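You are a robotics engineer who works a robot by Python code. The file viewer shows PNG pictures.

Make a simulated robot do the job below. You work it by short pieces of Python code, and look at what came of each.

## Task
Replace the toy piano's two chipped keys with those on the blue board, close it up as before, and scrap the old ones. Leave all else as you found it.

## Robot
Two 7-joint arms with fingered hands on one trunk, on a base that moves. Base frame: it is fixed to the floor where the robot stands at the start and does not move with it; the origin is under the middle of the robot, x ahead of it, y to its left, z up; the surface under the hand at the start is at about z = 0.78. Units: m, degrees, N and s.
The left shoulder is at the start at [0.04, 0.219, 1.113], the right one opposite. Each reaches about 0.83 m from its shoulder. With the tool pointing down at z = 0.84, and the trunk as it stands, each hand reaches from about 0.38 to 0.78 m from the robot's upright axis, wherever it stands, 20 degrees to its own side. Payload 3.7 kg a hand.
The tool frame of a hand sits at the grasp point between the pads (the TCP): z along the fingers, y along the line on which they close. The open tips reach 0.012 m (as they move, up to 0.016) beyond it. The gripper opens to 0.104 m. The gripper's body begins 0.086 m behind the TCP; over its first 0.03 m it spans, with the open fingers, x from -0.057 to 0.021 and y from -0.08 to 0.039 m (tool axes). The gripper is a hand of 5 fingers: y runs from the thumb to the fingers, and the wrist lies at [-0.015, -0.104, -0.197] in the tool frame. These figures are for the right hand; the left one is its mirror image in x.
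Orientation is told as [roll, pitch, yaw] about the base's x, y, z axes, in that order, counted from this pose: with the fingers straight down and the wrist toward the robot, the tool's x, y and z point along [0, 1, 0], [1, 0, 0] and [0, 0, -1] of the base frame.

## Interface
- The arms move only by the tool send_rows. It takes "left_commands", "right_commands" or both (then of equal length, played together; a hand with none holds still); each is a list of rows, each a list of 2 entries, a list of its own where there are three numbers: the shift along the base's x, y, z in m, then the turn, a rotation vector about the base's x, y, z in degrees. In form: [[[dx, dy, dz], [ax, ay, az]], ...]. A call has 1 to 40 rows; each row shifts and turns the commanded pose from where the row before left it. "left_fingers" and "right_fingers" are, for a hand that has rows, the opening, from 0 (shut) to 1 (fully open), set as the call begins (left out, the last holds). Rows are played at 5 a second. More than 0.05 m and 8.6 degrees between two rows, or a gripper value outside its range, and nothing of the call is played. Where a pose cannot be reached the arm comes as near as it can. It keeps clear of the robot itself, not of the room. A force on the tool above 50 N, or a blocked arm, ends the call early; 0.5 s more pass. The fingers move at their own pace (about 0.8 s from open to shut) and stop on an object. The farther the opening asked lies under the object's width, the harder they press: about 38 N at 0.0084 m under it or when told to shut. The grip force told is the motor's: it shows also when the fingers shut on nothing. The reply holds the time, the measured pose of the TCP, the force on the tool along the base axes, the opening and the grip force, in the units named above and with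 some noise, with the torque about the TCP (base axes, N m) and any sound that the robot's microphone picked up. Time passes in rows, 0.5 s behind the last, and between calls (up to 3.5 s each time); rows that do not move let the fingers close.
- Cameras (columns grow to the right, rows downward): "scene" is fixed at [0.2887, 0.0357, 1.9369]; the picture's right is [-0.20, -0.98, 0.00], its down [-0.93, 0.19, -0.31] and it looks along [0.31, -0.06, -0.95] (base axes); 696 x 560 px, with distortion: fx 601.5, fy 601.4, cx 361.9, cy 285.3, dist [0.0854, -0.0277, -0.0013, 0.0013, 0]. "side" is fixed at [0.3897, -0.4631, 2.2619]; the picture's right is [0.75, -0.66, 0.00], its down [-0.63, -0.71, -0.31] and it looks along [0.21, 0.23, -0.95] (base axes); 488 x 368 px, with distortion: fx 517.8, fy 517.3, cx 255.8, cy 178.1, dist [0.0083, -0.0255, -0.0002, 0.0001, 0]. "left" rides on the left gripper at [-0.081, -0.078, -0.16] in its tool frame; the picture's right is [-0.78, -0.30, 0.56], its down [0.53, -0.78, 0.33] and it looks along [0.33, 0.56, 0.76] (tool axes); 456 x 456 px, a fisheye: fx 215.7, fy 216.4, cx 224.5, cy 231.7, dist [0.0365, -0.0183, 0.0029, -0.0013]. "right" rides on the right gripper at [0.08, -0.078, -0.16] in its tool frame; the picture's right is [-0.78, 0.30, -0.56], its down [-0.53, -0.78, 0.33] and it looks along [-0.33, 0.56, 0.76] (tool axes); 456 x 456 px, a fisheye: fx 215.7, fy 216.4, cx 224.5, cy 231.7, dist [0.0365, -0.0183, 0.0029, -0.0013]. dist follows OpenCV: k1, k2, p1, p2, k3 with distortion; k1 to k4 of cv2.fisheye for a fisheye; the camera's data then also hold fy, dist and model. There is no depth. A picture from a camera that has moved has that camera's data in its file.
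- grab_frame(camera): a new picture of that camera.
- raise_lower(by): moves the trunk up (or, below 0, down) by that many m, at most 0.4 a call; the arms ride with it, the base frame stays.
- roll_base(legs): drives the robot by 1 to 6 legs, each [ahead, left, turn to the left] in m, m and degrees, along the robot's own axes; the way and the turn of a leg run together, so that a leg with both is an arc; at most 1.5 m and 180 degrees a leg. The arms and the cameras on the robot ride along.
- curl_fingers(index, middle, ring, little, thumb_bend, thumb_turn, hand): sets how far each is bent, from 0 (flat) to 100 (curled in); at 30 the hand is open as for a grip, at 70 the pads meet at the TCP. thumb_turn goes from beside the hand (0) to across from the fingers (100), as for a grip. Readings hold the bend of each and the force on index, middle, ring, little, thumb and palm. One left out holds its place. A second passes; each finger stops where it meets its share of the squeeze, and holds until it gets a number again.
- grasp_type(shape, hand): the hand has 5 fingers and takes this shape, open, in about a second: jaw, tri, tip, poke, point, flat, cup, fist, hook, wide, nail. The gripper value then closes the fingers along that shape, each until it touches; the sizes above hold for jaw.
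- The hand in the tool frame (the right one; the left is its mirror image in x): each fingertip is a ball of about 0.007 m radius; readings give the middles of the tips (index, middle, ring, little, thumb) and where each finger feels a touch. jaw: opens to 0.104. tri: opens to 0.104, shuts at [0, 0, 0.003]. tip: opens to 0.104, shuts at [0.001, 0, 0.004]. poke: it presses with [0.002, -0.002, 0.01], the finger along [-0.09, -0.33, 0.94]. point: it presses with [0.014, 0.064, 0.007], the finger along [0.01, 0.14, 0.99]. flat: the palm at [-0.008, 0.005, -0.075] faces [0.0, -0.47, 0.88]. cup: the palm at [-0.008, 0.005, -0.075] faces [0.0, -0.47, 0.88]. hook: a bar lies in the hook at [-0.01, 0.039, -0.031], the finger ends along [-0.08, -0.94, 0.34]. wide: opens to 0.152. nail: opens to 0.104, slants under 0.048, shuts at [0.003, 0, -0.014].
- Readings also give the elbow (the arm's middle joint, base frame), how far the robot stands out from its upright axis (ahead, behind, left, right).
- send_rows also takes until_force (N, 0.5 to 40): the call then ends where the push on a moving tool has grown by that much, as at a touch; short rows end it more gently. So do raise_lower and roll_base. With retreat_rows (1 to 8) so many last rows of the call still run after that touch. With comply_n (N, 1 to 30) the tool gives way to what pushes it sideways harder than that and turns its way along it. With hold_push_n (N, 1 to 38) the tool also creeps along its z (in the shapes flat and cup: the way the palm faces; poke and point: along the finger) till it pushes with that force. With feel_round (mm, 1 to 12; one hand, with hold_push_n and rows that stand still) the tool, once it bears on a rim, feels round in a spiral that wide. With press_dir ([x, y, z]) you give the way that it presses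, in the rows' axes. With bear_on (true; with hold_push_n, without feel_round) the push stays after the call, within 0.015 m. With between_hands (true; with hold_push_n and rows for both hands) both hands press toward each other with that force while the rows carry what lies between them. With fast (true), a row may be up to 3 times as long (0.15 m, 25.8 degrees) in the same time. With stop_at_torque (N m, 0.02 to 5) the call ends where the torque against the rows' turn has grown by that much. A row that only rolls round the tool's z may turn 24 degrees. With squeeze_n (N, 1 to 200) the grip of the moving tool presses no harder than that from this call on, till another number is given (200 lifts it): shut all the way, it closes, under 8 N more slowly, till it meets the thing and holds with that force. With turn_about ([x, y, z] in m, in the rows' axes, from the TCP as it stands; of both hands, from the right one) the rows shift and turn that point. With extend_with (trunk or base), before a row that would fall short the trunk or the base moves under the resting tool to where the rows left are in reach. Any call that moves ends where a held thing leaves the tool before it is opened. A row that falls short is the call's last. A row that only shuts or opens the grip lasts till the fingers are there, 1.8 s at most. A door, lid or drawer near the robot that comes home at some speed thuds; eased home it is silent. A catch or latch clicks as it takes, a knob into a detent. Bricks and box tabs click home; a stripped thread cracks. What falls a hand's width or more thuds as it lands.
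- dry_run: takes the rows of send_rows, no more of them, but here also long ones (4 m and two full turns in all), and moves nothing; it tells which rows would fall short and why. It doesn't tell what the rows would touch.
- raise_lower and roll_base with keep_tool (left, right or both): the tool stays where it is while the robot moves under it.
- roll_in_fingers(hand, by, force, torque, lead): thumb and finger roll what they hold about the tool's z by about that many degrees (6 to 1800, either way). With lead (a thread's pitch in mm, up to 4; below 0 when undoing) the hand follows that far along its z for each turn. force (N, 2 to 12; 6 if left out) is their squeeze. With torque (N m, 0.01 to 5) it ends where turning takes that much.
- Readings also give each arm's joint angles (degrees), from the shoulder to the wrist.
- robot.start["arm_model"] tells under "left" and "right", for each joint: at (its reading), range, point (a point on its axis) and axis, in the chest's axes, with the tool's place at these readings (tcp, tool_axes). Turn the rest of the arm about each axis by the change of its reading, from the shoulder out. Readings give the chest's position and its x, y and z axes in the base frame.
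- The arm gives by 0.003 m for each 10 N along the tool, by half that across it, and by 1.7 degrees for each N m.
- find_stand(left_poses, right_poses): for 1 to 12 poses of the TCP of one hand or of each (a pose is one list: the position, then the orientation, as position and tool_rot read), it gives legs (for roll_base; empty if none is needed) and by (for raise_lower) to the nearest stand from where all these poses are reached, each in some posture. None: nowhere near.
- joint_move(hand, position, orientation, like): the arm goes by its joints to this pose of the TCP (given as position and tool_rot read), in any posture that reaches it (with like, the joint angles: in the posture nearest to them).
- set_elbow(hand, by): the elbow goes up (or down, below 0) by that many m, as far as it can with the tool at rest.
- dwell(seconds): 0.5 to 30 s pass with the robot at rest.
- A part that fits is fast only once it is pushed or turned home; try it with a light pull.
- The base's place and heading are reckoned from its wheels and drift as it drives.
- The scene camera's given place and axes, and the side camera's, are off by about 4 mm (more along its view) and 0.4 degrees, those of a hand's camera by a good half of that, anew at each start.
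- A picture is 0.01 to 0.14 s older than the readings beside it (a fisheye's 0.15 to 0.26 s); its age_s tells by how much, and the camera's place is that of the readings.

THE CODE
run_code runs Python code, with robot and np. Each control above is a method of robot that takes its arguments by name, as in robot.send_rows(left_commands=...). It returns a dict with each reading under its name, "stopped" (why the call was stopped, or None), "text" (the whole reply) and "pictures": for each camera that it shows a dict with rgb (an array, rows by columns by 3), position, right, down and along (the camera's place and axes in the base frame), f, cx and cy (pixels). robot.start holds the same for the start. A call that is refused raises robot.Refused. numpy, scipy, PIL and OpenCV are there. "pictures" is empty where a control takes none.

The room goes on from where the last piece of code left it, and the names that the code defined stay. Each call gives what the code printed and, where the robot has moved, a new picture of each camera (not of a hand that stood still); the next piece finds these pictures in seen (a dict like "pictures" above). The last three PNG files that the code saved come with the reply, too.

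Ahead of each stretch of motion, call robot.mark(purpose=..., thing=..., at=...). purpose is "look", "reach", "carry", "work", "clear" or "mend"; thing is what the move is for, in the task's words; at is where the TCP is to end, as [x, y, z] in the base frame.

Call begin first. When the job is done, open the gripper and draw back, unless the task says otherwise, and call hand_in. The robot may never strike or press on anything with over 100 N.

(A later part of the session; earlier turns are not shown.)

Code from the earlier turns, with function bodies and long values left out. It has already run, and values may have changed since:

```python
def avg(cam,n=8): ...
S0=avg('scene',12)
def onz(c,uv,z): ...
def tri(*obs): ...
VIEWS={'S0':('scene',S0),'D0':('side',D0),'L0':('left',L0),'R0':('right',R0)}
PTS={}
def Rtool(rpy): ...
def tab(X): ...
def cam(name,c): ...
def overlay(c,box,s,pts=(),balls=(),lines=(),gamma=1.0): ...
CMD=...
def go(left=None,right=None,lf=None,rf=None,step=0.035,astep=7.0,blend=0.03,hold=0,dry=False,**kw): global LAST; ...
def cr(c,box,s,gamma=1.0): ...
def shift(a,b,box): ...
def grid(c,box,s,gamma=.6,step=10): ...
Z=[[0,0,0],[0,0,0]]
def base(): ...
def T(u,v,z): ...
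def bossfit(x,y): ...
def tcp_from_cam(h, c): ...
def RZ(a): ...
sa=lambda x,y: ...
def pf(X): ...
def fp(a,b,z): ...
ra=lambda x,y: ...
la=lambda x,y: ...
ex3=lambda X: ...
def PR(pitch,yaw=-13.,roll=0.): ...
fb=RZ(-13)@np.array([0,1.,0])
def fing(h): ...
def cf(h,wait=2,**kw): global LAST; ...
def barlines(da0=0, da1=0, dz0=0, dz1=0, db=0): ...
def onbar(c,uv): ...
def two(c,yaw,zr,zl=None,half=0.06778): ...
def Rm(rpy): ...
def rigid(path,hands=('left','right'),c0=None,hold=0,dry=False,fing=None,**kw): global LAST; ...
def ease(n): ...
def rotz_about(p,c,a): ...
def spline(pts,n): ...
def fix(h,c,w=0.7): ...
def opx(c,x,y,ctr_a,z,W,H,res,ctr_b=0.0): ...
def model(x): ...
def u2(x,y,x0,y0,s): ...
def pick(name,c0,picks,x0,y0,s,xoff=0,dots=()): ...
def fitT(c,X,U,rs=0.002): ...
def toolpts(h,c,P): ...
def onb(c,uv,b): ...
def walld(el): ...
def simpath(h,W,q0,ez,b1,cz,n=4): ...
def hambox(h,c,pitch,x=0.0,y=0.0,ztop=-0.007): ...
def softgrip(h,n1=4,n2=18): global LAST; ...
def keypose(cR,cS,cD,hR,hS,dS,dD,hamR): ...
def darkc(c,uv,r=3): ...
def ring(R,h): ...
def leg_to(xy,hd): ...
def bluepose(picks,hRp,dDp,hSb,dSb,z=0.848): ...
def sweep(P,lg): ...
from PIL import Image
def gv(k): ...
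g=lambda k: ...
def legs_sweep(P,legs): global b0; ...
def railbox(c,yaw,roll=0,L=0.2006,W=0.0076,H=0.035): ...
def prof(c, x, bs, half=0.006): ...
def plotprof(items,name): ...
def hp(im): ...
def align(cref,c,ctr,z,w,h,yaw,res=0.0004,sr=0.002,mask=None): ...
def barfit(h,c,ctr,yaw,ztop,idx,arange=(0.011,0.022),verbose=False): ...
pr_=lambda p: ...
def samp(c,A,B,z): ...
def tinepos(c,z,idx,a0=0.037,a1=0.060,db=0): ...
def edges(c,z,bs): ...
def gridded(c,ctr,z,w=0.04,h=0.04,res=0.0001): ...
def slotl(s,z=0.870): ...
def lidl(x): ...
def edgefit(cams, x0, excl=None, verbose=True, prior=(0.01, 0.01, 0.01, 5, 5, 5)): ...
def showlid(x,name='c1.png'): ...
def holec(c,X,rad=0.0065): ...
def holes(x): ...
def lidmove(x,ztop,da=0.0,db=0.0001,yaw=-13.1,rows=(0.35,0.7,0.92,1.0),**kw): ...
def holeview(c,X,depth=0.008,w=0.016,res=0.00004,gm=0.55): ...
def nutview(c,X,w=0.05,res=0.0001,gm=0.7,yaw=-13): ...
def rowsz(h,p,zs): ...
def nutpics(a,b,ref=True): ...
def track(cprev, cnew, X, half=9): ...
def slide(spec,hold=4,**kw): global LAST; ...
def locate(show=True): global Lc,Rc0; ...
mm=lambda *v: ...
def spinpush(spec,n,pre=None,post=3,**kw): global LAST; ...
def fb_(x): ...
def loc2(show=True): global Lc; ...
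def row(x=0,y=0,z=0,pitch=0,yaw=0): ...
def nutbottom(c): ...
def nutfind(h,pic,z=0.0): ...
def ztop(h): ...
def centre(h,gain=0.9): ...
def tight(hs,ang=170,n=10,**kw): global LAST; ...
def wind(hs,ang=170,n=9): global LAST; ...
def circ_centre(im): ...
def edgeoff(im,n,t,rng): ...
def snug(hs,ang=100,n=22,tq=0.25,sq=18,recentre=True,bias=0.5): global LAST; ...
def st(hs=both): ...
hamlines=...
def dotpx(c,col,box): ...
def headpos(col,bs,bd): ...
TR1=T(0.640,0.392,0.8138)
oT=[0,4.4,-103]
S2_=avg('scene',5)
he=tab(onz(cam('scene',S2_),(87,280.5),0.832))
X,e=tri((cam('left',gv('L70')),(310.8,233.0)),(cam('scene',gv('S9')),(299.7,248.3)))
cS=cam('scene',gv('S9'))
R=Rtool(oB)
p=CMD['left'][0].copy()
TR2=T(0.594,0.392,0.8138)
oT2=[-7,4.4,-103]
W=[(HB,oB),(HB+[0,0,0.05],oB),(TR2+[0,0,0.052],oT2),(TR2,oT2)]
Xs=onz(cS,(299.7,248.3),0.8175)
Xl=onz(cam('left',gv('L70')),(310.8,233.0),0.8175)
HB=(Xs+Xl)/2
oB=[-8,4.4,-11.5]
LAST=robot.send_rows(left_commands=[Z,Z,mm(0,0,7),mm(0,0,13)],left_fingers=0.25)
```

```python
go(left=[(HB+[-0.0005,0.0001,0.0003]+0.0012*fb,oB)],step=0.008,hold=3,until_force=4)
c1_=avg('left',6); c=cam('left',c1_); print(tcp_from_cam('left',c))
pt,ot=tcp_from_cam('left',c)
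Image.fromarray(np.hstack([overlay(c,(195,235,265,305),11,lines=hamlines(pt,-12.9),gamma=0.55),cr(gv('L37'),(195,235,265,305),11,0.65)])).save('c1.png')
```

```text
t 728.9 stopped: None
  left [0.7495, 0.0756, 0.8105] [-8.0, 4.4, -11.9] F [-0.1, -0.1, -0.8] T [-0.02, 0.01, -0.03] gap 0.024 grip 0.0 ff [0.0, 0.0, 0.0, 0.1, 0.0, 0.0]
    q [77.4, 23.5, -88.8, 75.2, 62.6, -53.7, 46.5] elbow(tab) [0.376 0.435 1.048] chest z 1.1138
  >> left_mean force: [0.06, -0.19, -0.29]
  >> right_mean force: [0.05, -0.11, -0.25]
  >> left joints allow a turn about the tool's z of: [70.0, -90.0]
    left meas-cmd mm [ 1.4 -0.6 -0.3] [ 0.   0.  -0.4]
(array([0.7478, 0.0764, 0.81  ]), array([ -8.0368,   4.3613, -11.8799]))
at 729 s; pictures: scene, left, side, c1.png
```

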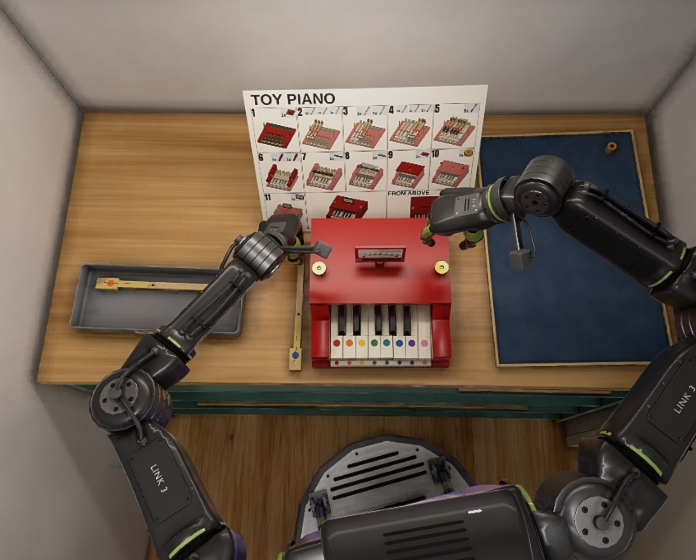

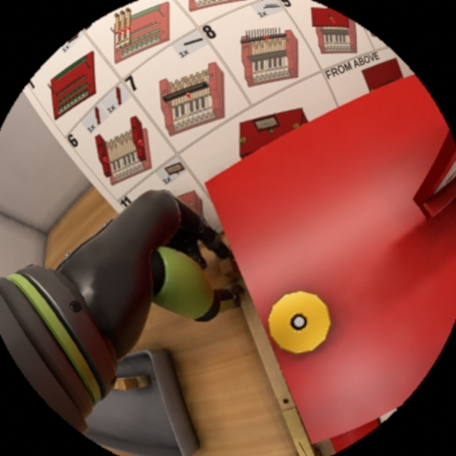

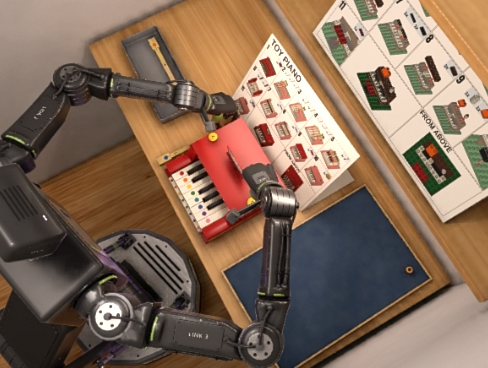

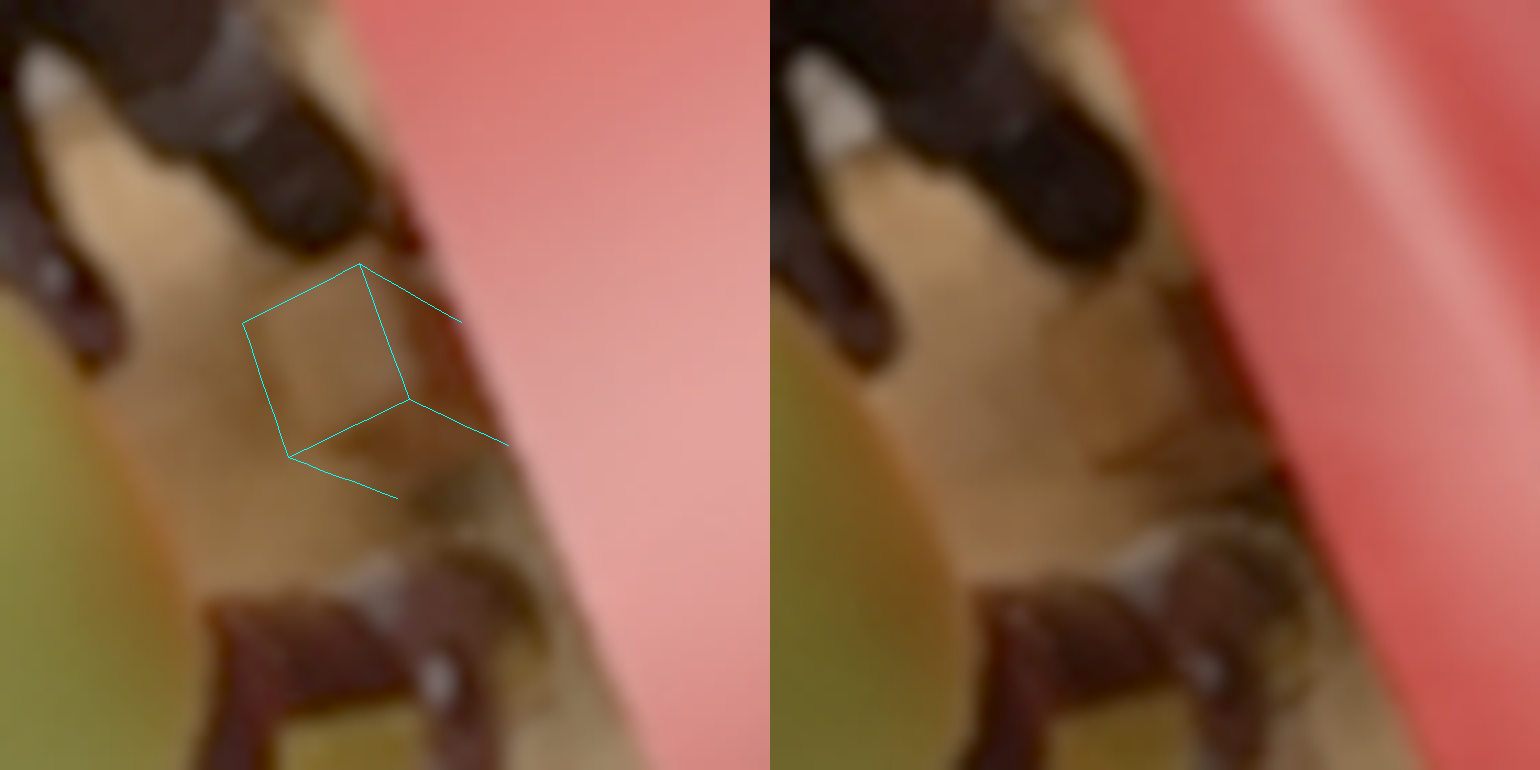

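```python
ok=softgrip('left',4,12)
if ok:
    TR2=T(0.594,0.392,0.8138)
    robot.mark(purpose='carry',thing='old chipped blue key',at=TR2.tolist())
    p=CMD['left'][0].copy(); o=CMD['left'][1].copy()
    r=go(left=[(p+[0,0,0.025]+0.005*fb,o)],step=0.008,hold=2); st(['left'])
X,S2_,D2_=headpos('b',(275,335,310,372),(150,140,175,170))
c2_=avg('left',4)
Image.fromarray(np.hstack([cr(c2_,(190,236,360,456),3.45)[:759],grid(S2_,(265,290,325,385),8,gamma=.8,step=10)[:759],grid(D2_,(135,100,195,195),8,gamma=.8,step=10)[:759]])).save('c1.png')
```

```text
t 730.9 stopped: None
  left [0.7496, 0.0757, 0.8107] [-8.1, 4.3, -12.0] F [0.1, -0.7, -0.4] T [-0.01, -0.03, -0.02] gap 0.0051 grip 4.1 ff [5.0, 0.0, 0.0, 0.1, 4.9, 0.0]
    q [77.5, 23.6, -88.8, 75.2, 62.6, -53.7, 46.5] elbow(tab) [0.375 0.432 1.051] chest z 1.1138
  >> left_mean force: [0.13, -0.11, 0.15]
  >> left_touch: [[-0.0002, 0.0045, 0.0046], -, -, -, [-0.0008, -0.0088, 0.0026]]
  >> right_mean force: [0.08, -0.02, 0.07]
  >> left joints allow a turn about the tool's z of: [70.0, -90.0]
[[-0.0013, 0.0102, 0.0054], [-0.0005, -0.0156, 0.0028]]
t 731.7 stopped: None
  left [0.7495, 0.0757, 0.8104] [-8.1, 4.3, -12.0] F [-0.1, 0.2, 0.6] T [-0.03, -0.05, 0.0] gap 0.0062 grip 12.1 ff [11.8, 0.0, 0.1, 0.1, 11.8, 0.1]
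    q [77.4, 23.6, -88.8, 75.2, 62.6, -53.7, 46.6] elbow(tab) [0.374 0.433 1.049] chest z 1.1138
  >> left_mean force: [0.24, 0.05, 0.17]
  >> left_touch: [[-0.0025, 0.0066, 0.0052], -, -, -, [-0.0004, -0.0089, 0.0029]]
  >> right_mean force: [0.11, -0.2, -0.14]
  >> left joints allow a turn about the tool's z of: [70.0, -90.0]
[[-0.0028, 0.0102, 0.0056], [-0.0002, -0.0145, 0.0032]]
t 733.2 stopped: None
  left [0.7493, 0.0815, 0.8366] [-8.1, 4.3, -12.0] F [-0.1, 0.3, 0.2] T [-0.04, -0.03, 0.02] gap 0.005 grip 11.9 ff [12.6, 0.0, 0.0, 0.0, 12.6, 0.0]
    q [79.5, 24.7, -87.4, 76.7, 64.4, -56.1, 45.6] elbow(tab) [0.376 0.44  1.064] chest z 1.1138
  >> left_mean force: [0.04, -0.49, -0.22]
  >> left_touch: [[-0.0036, 0.0049, 0.0046], -, -, -, [-0.0023, -0.0086, 0.003]]
  >> right_mean force: [-0.04, 0.08, -0.31]
  >> left joints allow a turn about the tool's z of: [70.0, -90.0]
    left meas-cmd mm [0.1 0.4 0.8] [-0.1 -0.1 -0.5]
733.2 l p [0.7493, 0.0815, 0.8366] [-8.1, 4.3, -12.0] F [0.04, -0.49, -0.22] T [-0.04, -0.03, 0.02] gap 0.005 ff 12.6 12.6 [-0.0035, 0.009, 0.0049] [-0.0019, -0.0143, 0.0034]
STOP None
  >> left_touch: [[-0.0036, 0.0049, 0.0046], -, -, -, [-0.0023, -0.0086, 0.003]]
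dot [283.7 353.5] [160.8 149.7] [0.5025 0.2546 0.8223] [array([-0., -0.]), array([-0.,  0.])]
at 733 s; pictures: scene, left, side, c1.png
```

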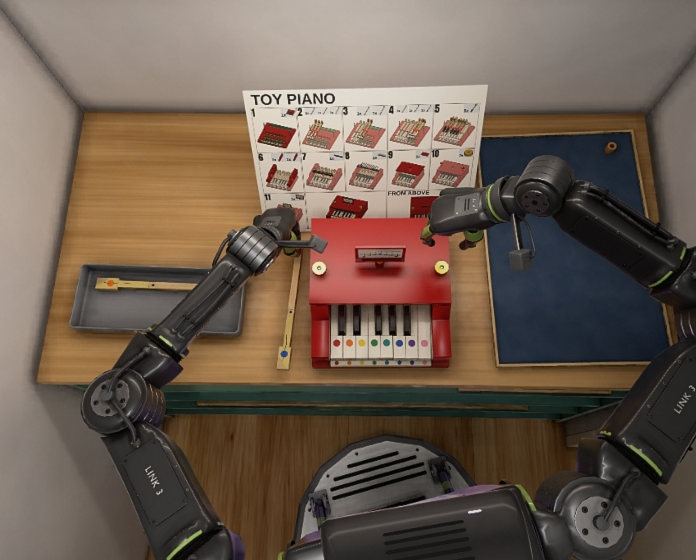

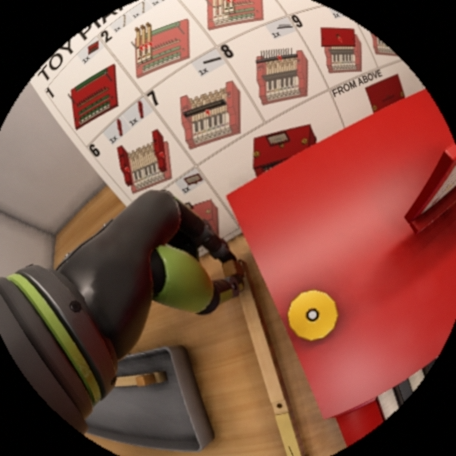

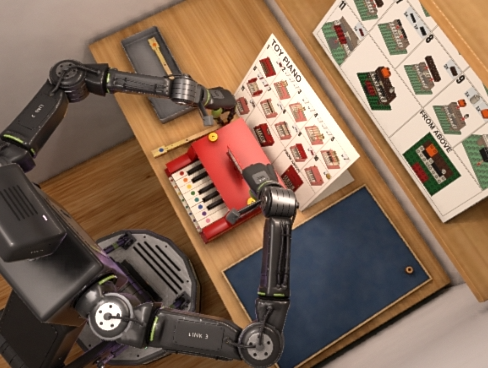

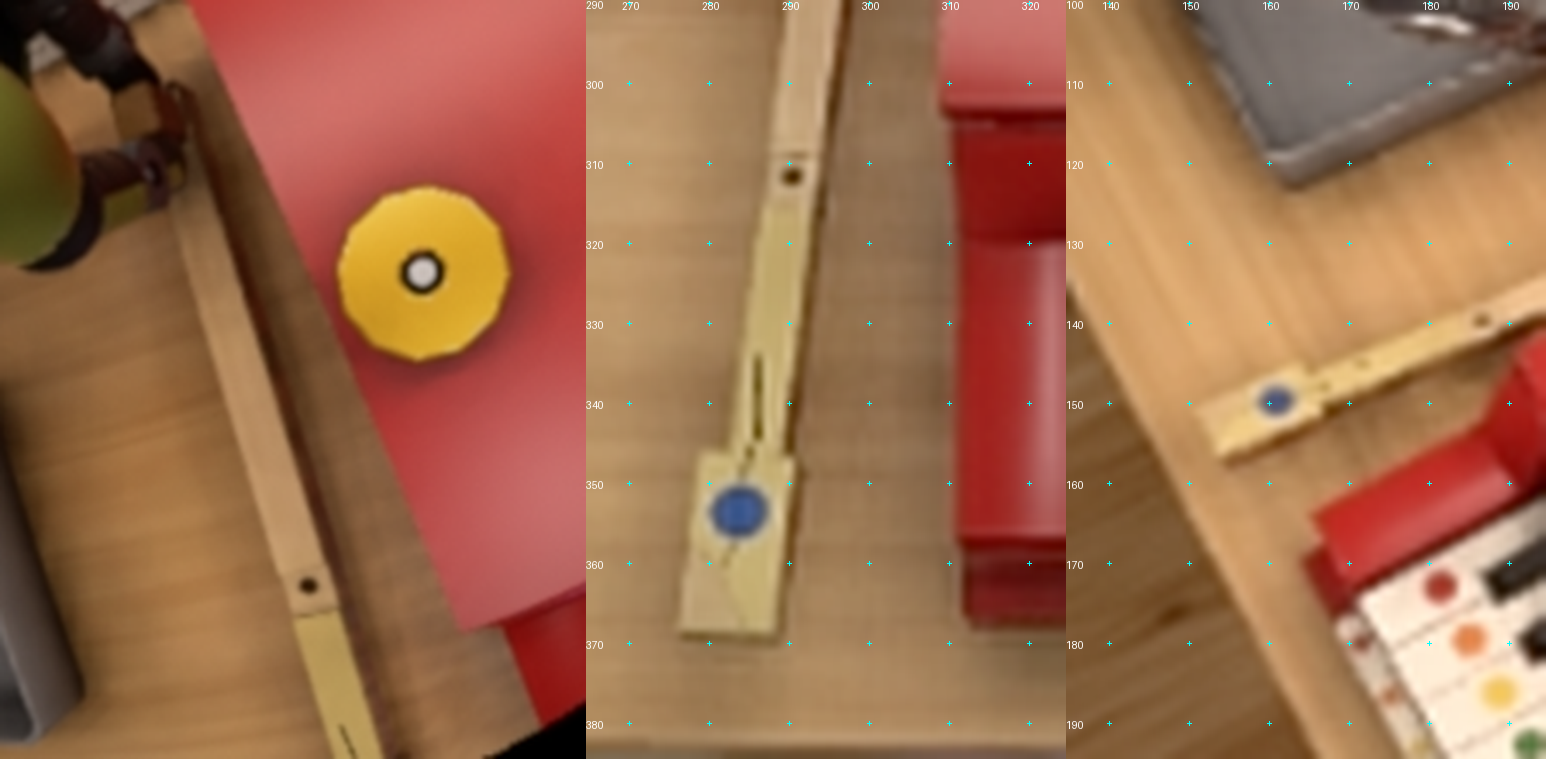

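```python
TR2=T(0.596,0.388,0.8128); oT2=[-8,4.4,-96.5]
robot.mark(purpose='carry',thing='old chipped blue key',at=TR2.tolist())
p=CMD['left'][0].copy(); o=CMD['left'][1].copy()
path=[(p+[0,0,0.03]+0.008*fb,o),(TR2+[0,0,0.054],oT2),(TR2+[0,0,0.037],oT2)]
go(left=path,dry=True,astep=6,step=0.014,blend=0.012)
r=go(left=path,astep=6,step=0.014,blend=0.012,hold=2); st(['left'])
c2_=avg('left',4); S2_=avg('scene',5); D2_=avg('side',5)
Image.fromarray(np.hstack([grid(S2_,(55,240,255,345),5,gamma=.8,step=20)[:525],grid(D2_,(110,15,215,120),5,gamma=.8,step=20)[:525]])).save('c1.png')
```

```text
19 rows every row is in reach
left fingertips at the last pose, as now bent (base frame): [[0.66, 0.244, 0.846], [0.681, 0.249, 0.907], [0.699, 0.247, 0.912], [0.711, 0.246, 0.915], [0.665, 0.266, 0.849]]
t 737.7 stopped: None
  left [0.6658, 0.2507, 0.8508] [-8.0, 4.2, -96.9] F [-0.8, 0.3, 0.1] T [-0.05, 0.02, 0.0] gap 0.0055 grip 11.6 ff [12.8, 0.0, 0.0, 0.0, 12.9, 0.0]
    q [76.4, 35.5, -74.6, 56.8, 110.3, -90.9, -77.1] elbow(tab) [0.335 0.481 1.058] chest z 1.1158
  >> left_mean force: [0.21, 0.4, -0.11]
  >> left_touch: [[-0.0035, 0.005, 0.0045], -, -, -, [-0.0031, -0.0089, 0.0029]]
  >> right_mean force: [-0.34, -0.09, -0.2]
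  >> left joints allow a turn about the tool's z of: [40.0, -240.0]
    left meas-cmd mm [ 0.4 -0.3  1. ] [ 0.  -0.2 -0.4]
737.7 l p [0.6658, 0.2507, 0.8508] [-8.0, 4.2, -96.9] F [0.21, 0.4, -0.11] T [-0.05, 0.02, 0.0] gap 0.0055 ff 12.8 12.9 [-0.0032, 0.0092, 0.0044] [-0.0034, -0.0136, 0.0037]
STOP None
  >> left_touch: [[-0.0035, 0.005, 0.0045], -, -, -, [-0.0031, -0.0089, 0.0029]]
at 738 s; pictures: scene, left, side, c1.png
```

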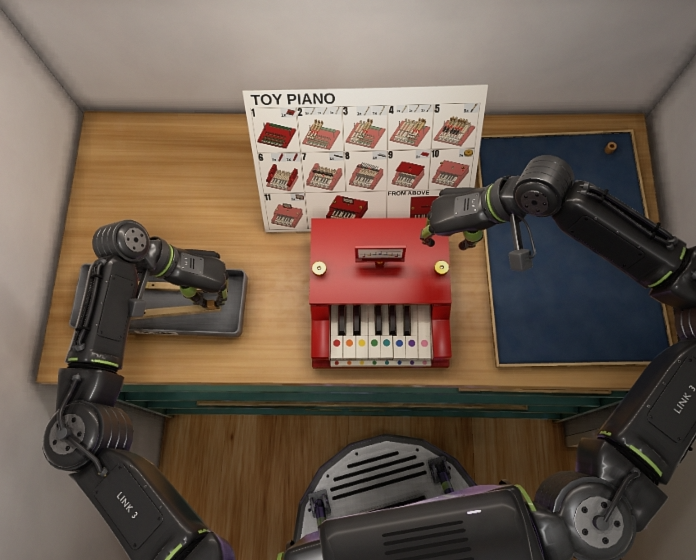

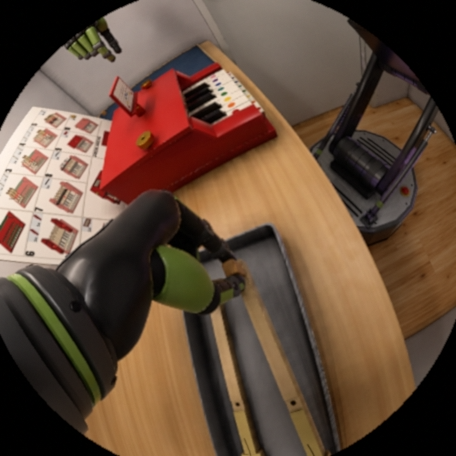

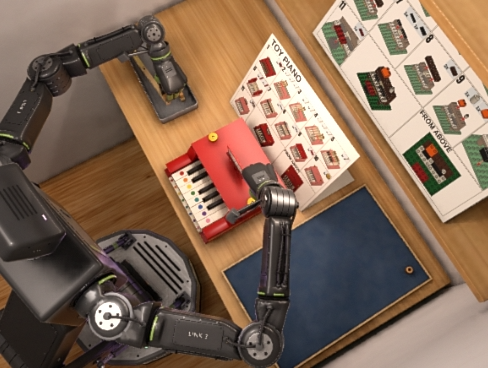

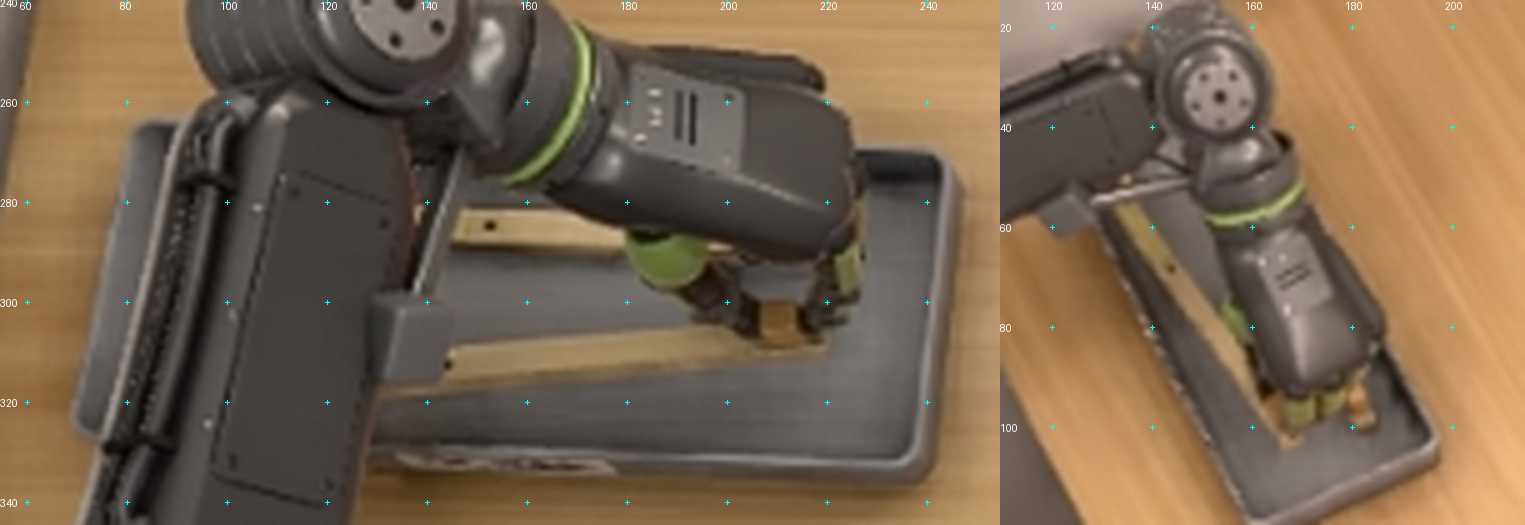

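```python
cS2=cam('scene',S2_); cD2=cam('side',D2_)
Hh,e=tri((cS2,(144,312.3)),(cD2,(143.8,68.0))); print('hole',np.round(tab(Hh),4),e)
Hh=tab(onz(cS2,(144,312.3),0.831)); Hm=tab(onz(cS2,(210,303.7),0.857)); d=(Hh-Hm)[:2]; d/=np.linalg.norm(d); end=Hm[:2]+d*0.241
ang=np.degrees(np.arctan2(-d[0],d[1])); print(Hh,Hm,'end',end,'ang',ang)
dy=-np.clip(ang-1.0,0,7); print('turn',dy)
tgt=TR2+np.r_[T(0.003,0,0)[:2],0]; o2=[-8,4.4,-96.5+dy]
r=go(left=[(tgt+[0,0,0.033],o2),(tgt+[0,0,-0.0015],o2)],step=0.008,astep=2.5,blend=0.004,until_force=2.0,hold=2); st(['left'])
S2_=avg('scene',5); D2_=avg('side',5)
Image.fromarray(np.hstack([grid(S2_,(55,240,255,345),5,gamma=.8,step=20)[:525],grid(D2_,(110,15,215,120),5,gamma=.8,step=20)[:525]])).save('c1.png')
```

```text
hole [0.5737 0.5155 0.841 ] [array([-0.2, -0.2]), array([-0.1,  0.4])]
[0.576 0.519 0.831] [0.5868 0.3907 0.857 ] end [0.5665 0.6308] ang 4.839390568103012
turn -3.8393905681030116
t 740.3 stopped: stopped in row 9 (left hand): the force on the tool changed by as much as was asked; the commanded pose now lies on the row's line, as far along as the tool got
  left [0.6685, 0.2514, 0.8149] [-8.1, 4.0, -100.5] F [0.3, 0.0, 0.8] T [-0.04, -0.02, -0.01] gap 0.0055 grip 12.0 ff [12.8, 0.0, 0.0, 0.1, 13.0, 0.0]
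    q [73.6, 31.7, -74.7, 50.2, 108.6, -91.1, -84.5] elbow(tab) [0.344 0.468 1.043] chest z 1.1158
  >> left_touch: [[-0.0031, 0.0045, 0.0048], -, -, -, [-0.0027, -0.0092, 0.0041]]
  >> left joints allow a turn about the tool's z of: [30.0, -240.0]
  >> stopped in row 9 (left hand): the force on the tool changed by as much as was asked; the commanded pose now lies on the row's line, as far along as the tool got
    left meas-cmd mm [0.2 1.1 0.4] [-0.1  -0.4  -0.16]
740.3 l p [0.6685, 0.2514, 0.8149] [-8.1, 4.0, -100.5] F [0.3, 0.0, 0.8] T [-0.04, -0.02, -0.01] gap 0.0055 ff 12.8 13.0 [-0.0051, 0.0094, 0.0047] [-0.0034, -0.0136, 0.0037]
STOP stopped in row 9 (left hand): the force on the tool changed by as much as was asked; the commanded pose now lies on the row's line, as far along as the tool got
  >> left_touch: [[-0.0031, 0.0045, 0.0048], -, -, -, [-0.0027, -0.0092, 0.0041]]
at 740 s; pictures: scene, left, side, c1.png
```

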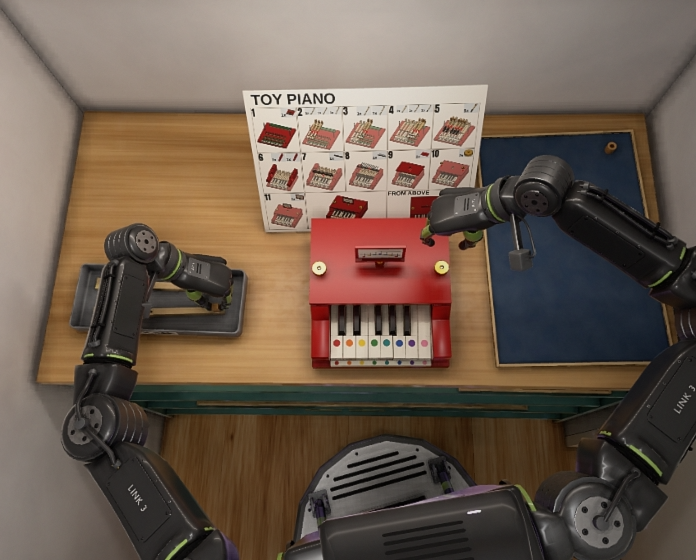

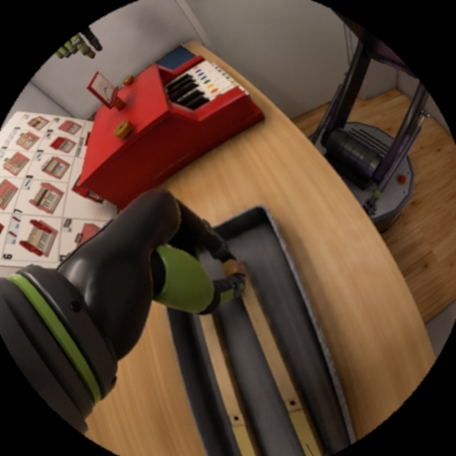

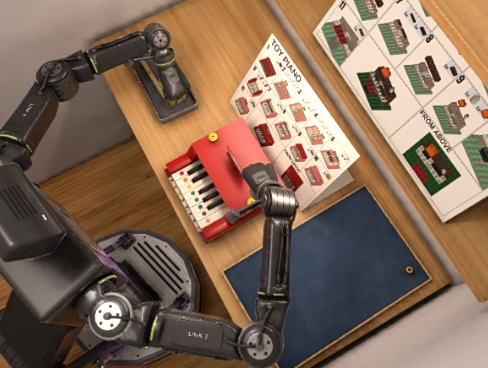

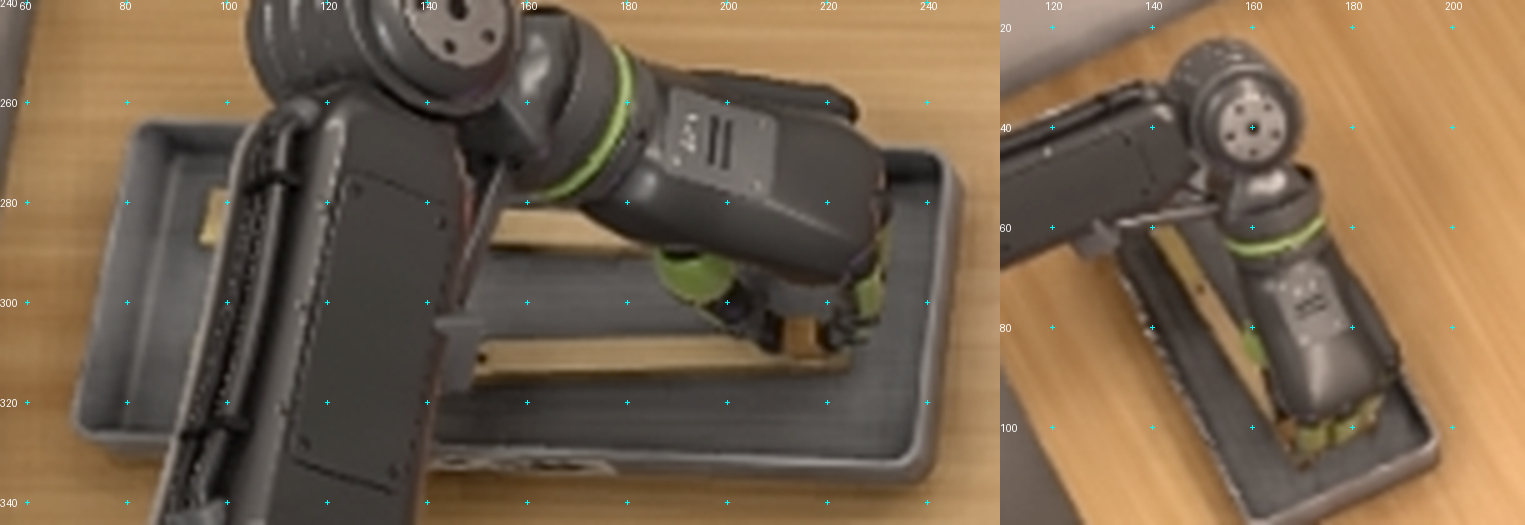

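```python
Lk=avg('left',8); VIEWS['L72']=('left',Lk)
p=CMD['left'][0].copy(); o=CMD['left'][1].copy()
PE=T(0.56,0.30,0.97)
robot.mark(purpose='clear',thing='old chipped blue key',at=PE.tolist())
LAST=robot.send_rows(left_commands=[Z,Z,mm(0,0,7),mm(0,0,13)],left_fingers=0.27,squeeze_n=200); st(['left']); CMD['left'][0]=p+[0,0,0.02]
if LAST['stopped'] is None and LAST['left_finger_gap']>0.02:
    go(left=[(p+[0,0,0.055],o),(PE,[0,0,-40])],lf=0.6,step=0.03,astep=8,blend=0.02,hold=3)
Lc=avg('left',8); Rc0=avg('right',8); Sc=avg('scene',8); Dc=avg('side',8)
Image.fromarray(np.vstack([cr(Lk,(65,50,275,215),6,0.7)])).save('c1.png')
Image.fromarray(np.concatenate([cr(S0,(295,205,465,380),4.5,0.7),cr(Sc,(295,205,465,380),4.5,0.7)],1)).save('c2.png')
Image.fromarray(cr(Rc0,(50,125,265,325),6,0.7)).save('c3.png')
```

```text
742.2 l p [0.6683, 0.2501, 0.8345] [-8.1, 4.1, -100.5] F [0.5, 0.4, 0.7] T [-0.01, -0.01, -0.03] gap 0.029 ff 0.0 0.0 [-0.001, 0.0208, 0.0037] [-0.0002, -0.0217, 0.0035]
STOP None
t 744.8 stopped: None
  left [0.6115, 0.1739, 0.9718] [0.0, -0.5, -40.1] F [-0.4, 0.5, 0.0] T [0.01, 0.02, -0.01] gap 0.0624 grip 0.0 ff [0.0, 0.0, 0.0, 0.1, 0.0, 0.0]
    q [85.7, 54.8, -73.9, 113.4, 82.7, -66.3, 16.3] elbow(tab) [0.249 0.544 1.103] chest z 1.1139
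  >> left_mean force: [-0.02, 0.43, 0.07]
  >> right_mean force: [0.12, -0.11, -0.25]
  >> left joints allow a turn about the tool's z of: [170.0, -180.0]
    left meas-cmd mm [0.1 1.2 1.8] [ 0.  -0.5 -0.1]
at 745 s; pictures: scene, left, side, c1.png, c2.png, c3.png
```

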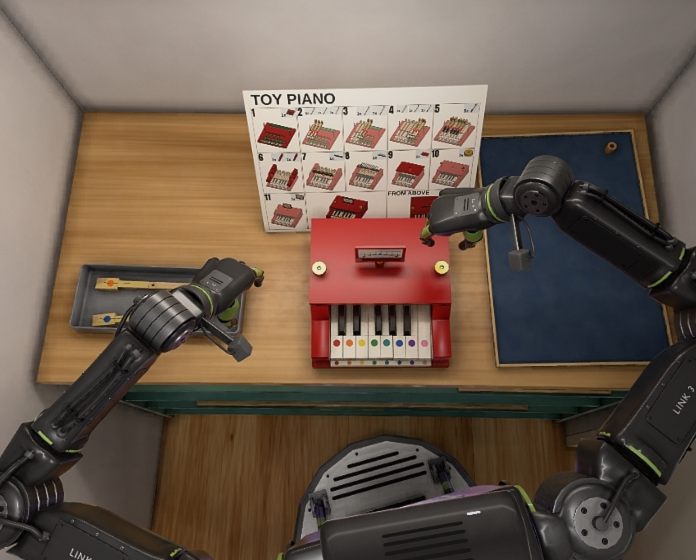

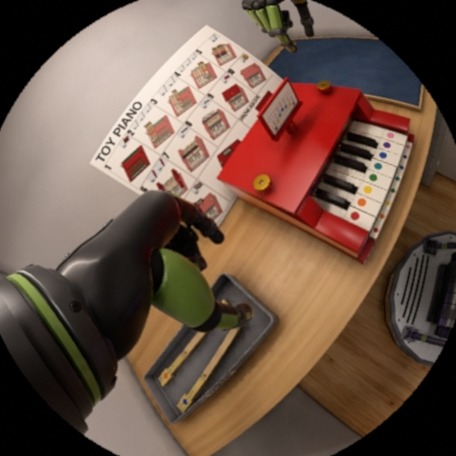

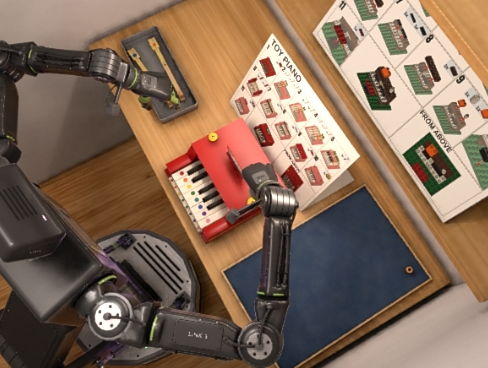

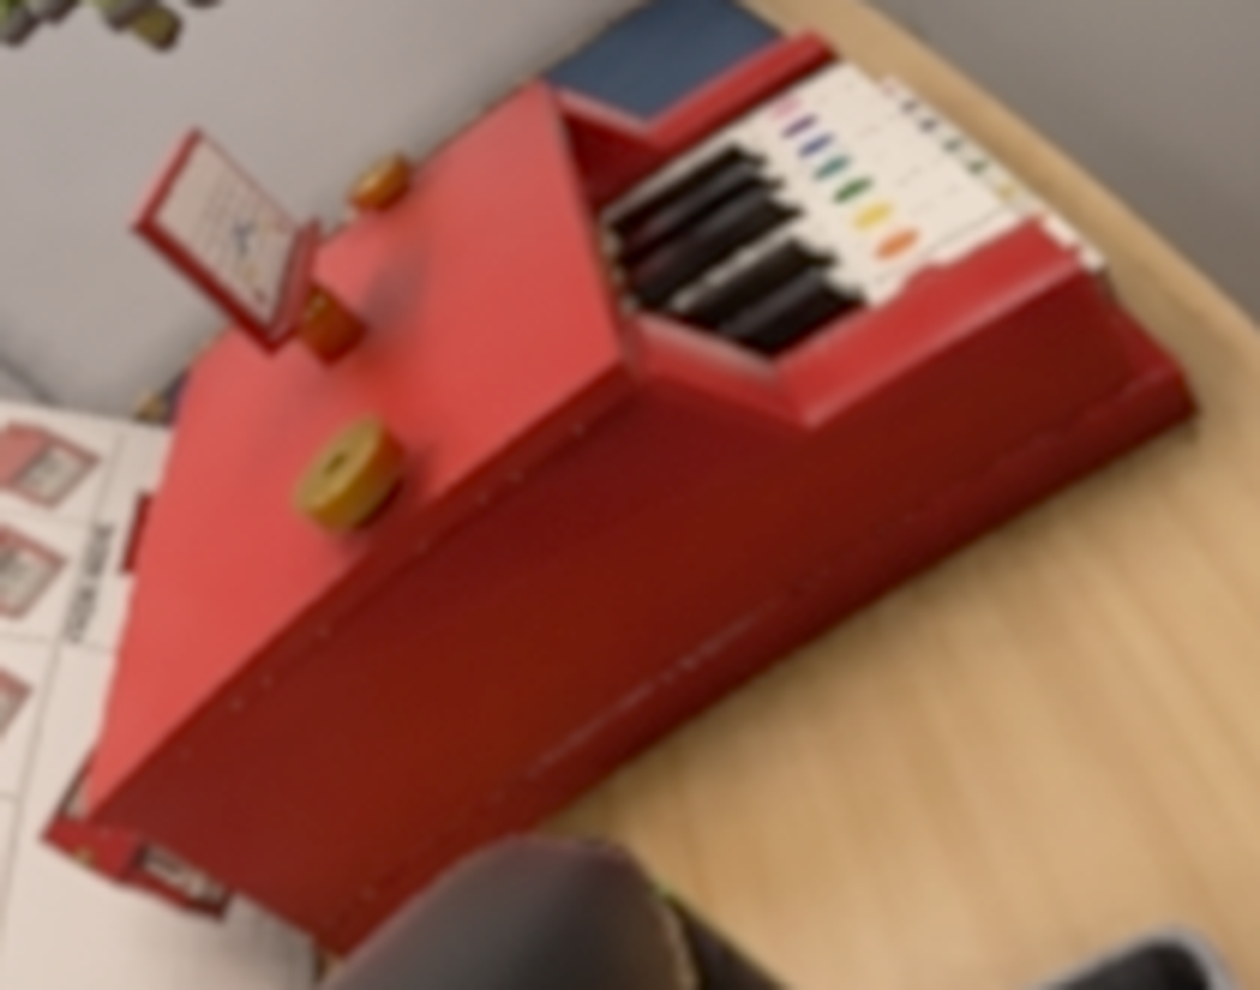

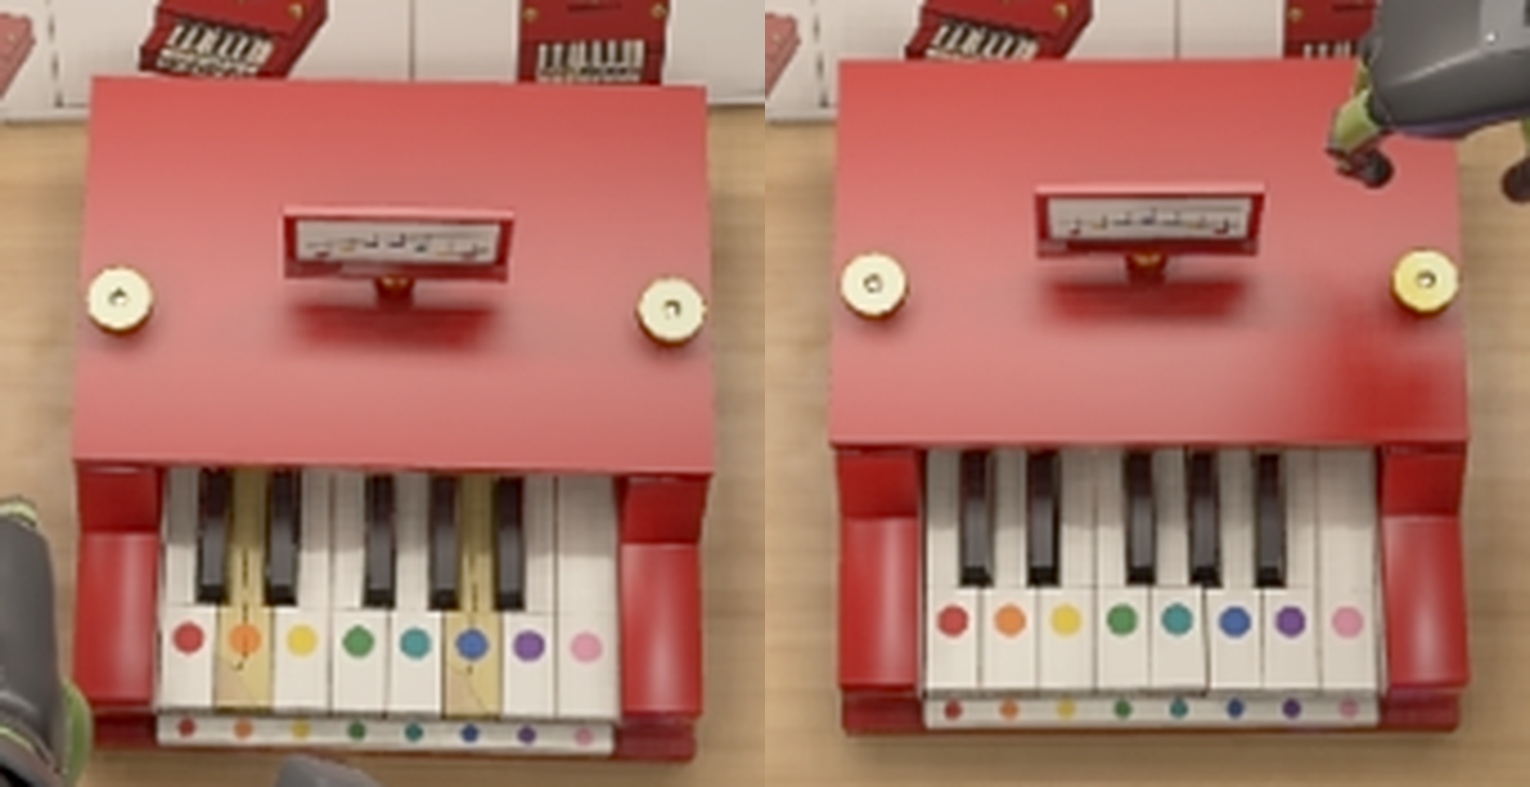

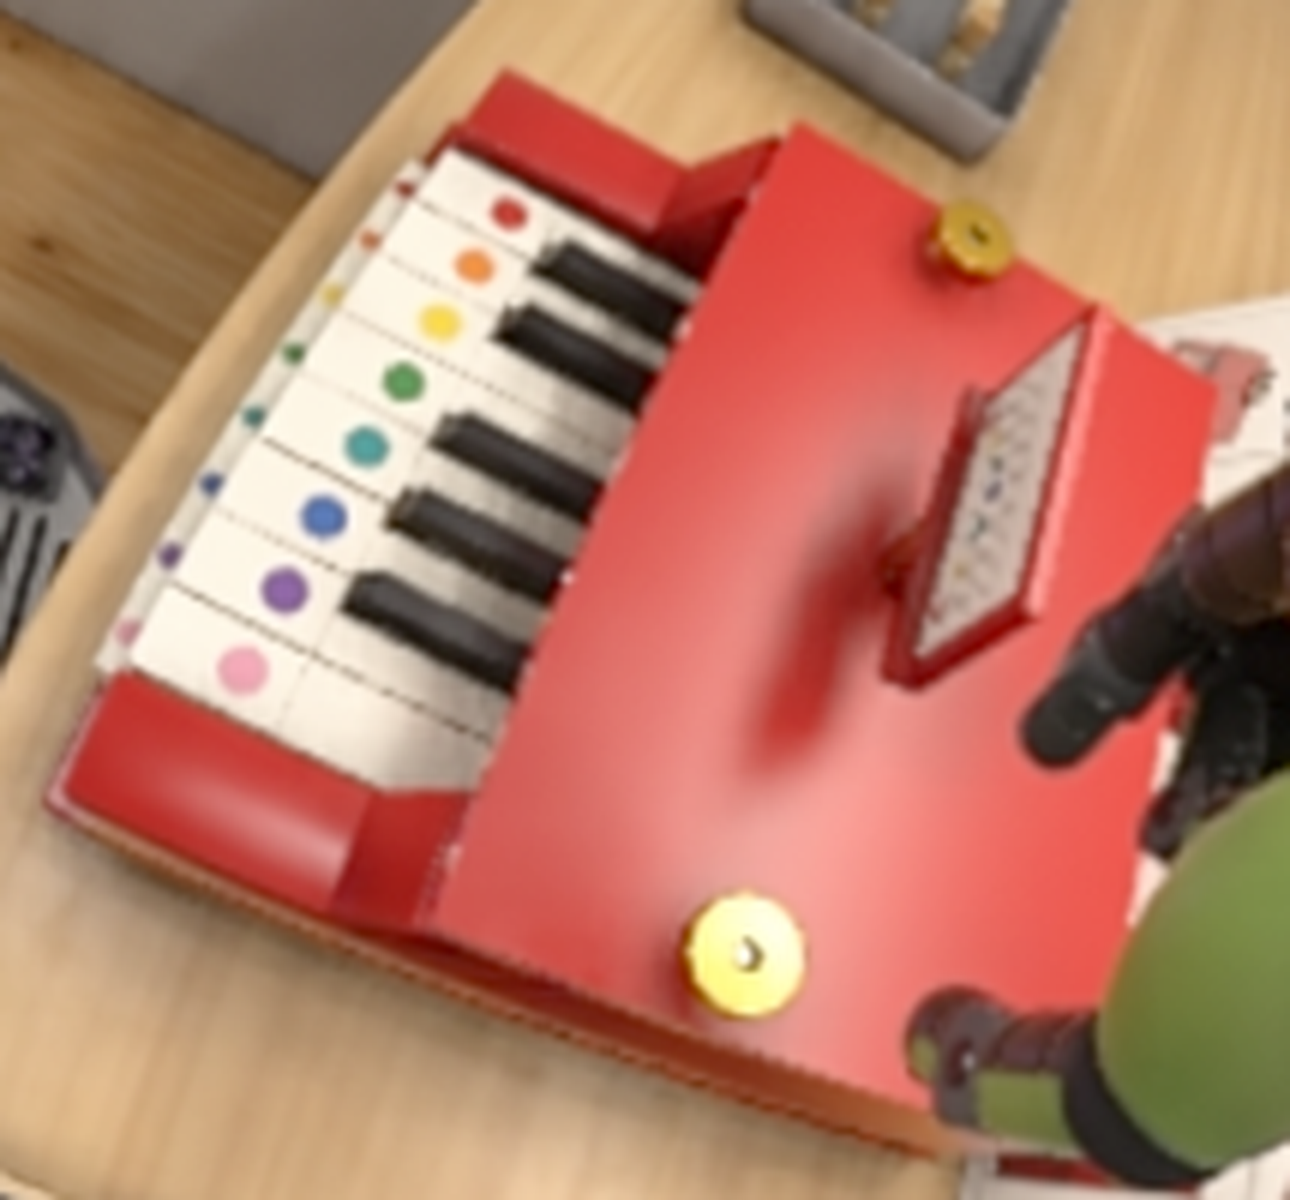

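```python
cS=cam('scene',Sc); cD=cam('side',Dc); cL=cam('left',Lc); cR=cam('right',Rc0); c0=cam('scene',S0)
def cent(c,px,r=5):
    x,y=int(round(px[0])),int(round(px[1])); f=c['rgb'][y-r:y+r+1,x-r:x+r+1].astype(np.float32); bg=np.median(np.r_[f[0],f[-1],f[:,0],f[:,-1]],0)
    d=np.linalg.norm(f-bg,axis=2); w=np.clip(d-0.4*d.max(),0,None); jj,ii=np.meshgrid(np.arange(-r,r+1),np.arange(-r,r+1)); return np.array([x+(w*jj).sum()/w.sum(),y+(w*ii).sum()/w.sum()])
sp=[(952,620),(1010,620),(1066,620),(1122,619),(1177,619),(1235,622),(1291,621),(1347,622)]
rp=[(510,213),(475,266),(440,323),(403,382),(366,447),(323,517),(285,591),(243,670)]
for n,a,b in zip('red orange yellow green teal blue purple pink'.split(),sp,rp):
    a=cent(Sc,((a[0]-765)/4.5+294.5,a[1]/4.5+204.5),5); b=cent(Rc0,(b[0]/6+49.5,b[1]/6+124.5),5)
    X,e=tri((cS,a),(cR,b)); print(n,np.round(pf(X),4),np.round(e,1).tolist())
for n,a,b in(('nutL',(874,284),(976,236)),('nutR',(1425,281),(746,955))):
    X,e=tri((cS,((a[0]-765)/4.5+294.5,a[1]/4.5+204.5)),(cR,(b[0]/6+49.5,b[1]/6+124.5))); print(n,np.round(pf(X),4))
print({k:np.round(pf(PTS[k]),4).tolist() for k in ('nutL','nutR','nutR_1','red','pink') if k in PTS})
for col,bs,bl in(('b',(98,310,118,328),(178,394,194,410)),('o',(102,275,120,292),(160,370,175,385))):
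    a=dotpx(Sc,col,bs); b=dotpx(Lc,col,bl); X,e=tri((cS,a),(cL,b)); print(col,np.round(tab(X),4),e)
print('tray',shift(S0,Sc,(65,258,92,335)),'card',shift(S0,Sc,(250,95,480,130)),'tube',shift(S0,Sc,(595,135,630,160)))
Image.fromarray(np.hstack([cr(Lc,(135,265,285,430),5,0.7),cr(Dc,(110,15,210,125),7.5,0.7)])).save('c1.png')
```

```text
red [-0.1188  0.0822  0.8328] [[-0.3, -0.7], [-0.5, -0.0]]
orange [-0.1182  0.0581  0.8277] [[0.0, 0.1], [0.1, -0.0]]
yellow [-0.1175  0.0351  0.8277] [[0.0, 0.0], [0.0, -0.0]]
green [-0.1168  0.0119  0.8276] [[0.1, 0.1], [0.1, -0.0]]
teal [-0.116  -0.0109  0.8273] [[0.1, 0.2], [0.1, -0.0]]
blue [-0.1163 -0.0349  0.8273] [[0.1, 0.1], [0.1, -0.0]]
purple [-0.1155 -0.0579  0.8273] [[0.1, 0.1], [0.1, -0.0]]
pink [-0.1152 -0.0816  0.8273] [[0.2, 0.2], [0.2, -0.1]]
nutL [0.0067 0.116  0.8894]
nutR [ 0.0145 -0.1079  0.8854]
{'nutL': [-0.0002, 0.1115, 0.891], 'nutR': [0.0001, -0.1117, 0.8909], 'nutR_1': [0.0008, -0.1115, 0.893], 'red': [-0.1264, 0.0817, 0.8291], 'pink': [-0.1261, -0.0825, 0.829]}
b [0.5713 0.5982 0.8031] [array([ 0.1, -0.5]), array([0.2, 0.3])]
o [0.6429 0.6019 0.804 ] [array([ 0.2, -0.4]), array([0.1, 0.4])]
tray (0.987, array([-0.0119,  0.0015], dtype=float32)) card (1.0, array([-0.0072, -0.0011], dtype=float32)) tube (0.277, array([-0.3111,  0.0683], dtype=float32))
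at 745 s; pictures: c1.png
```

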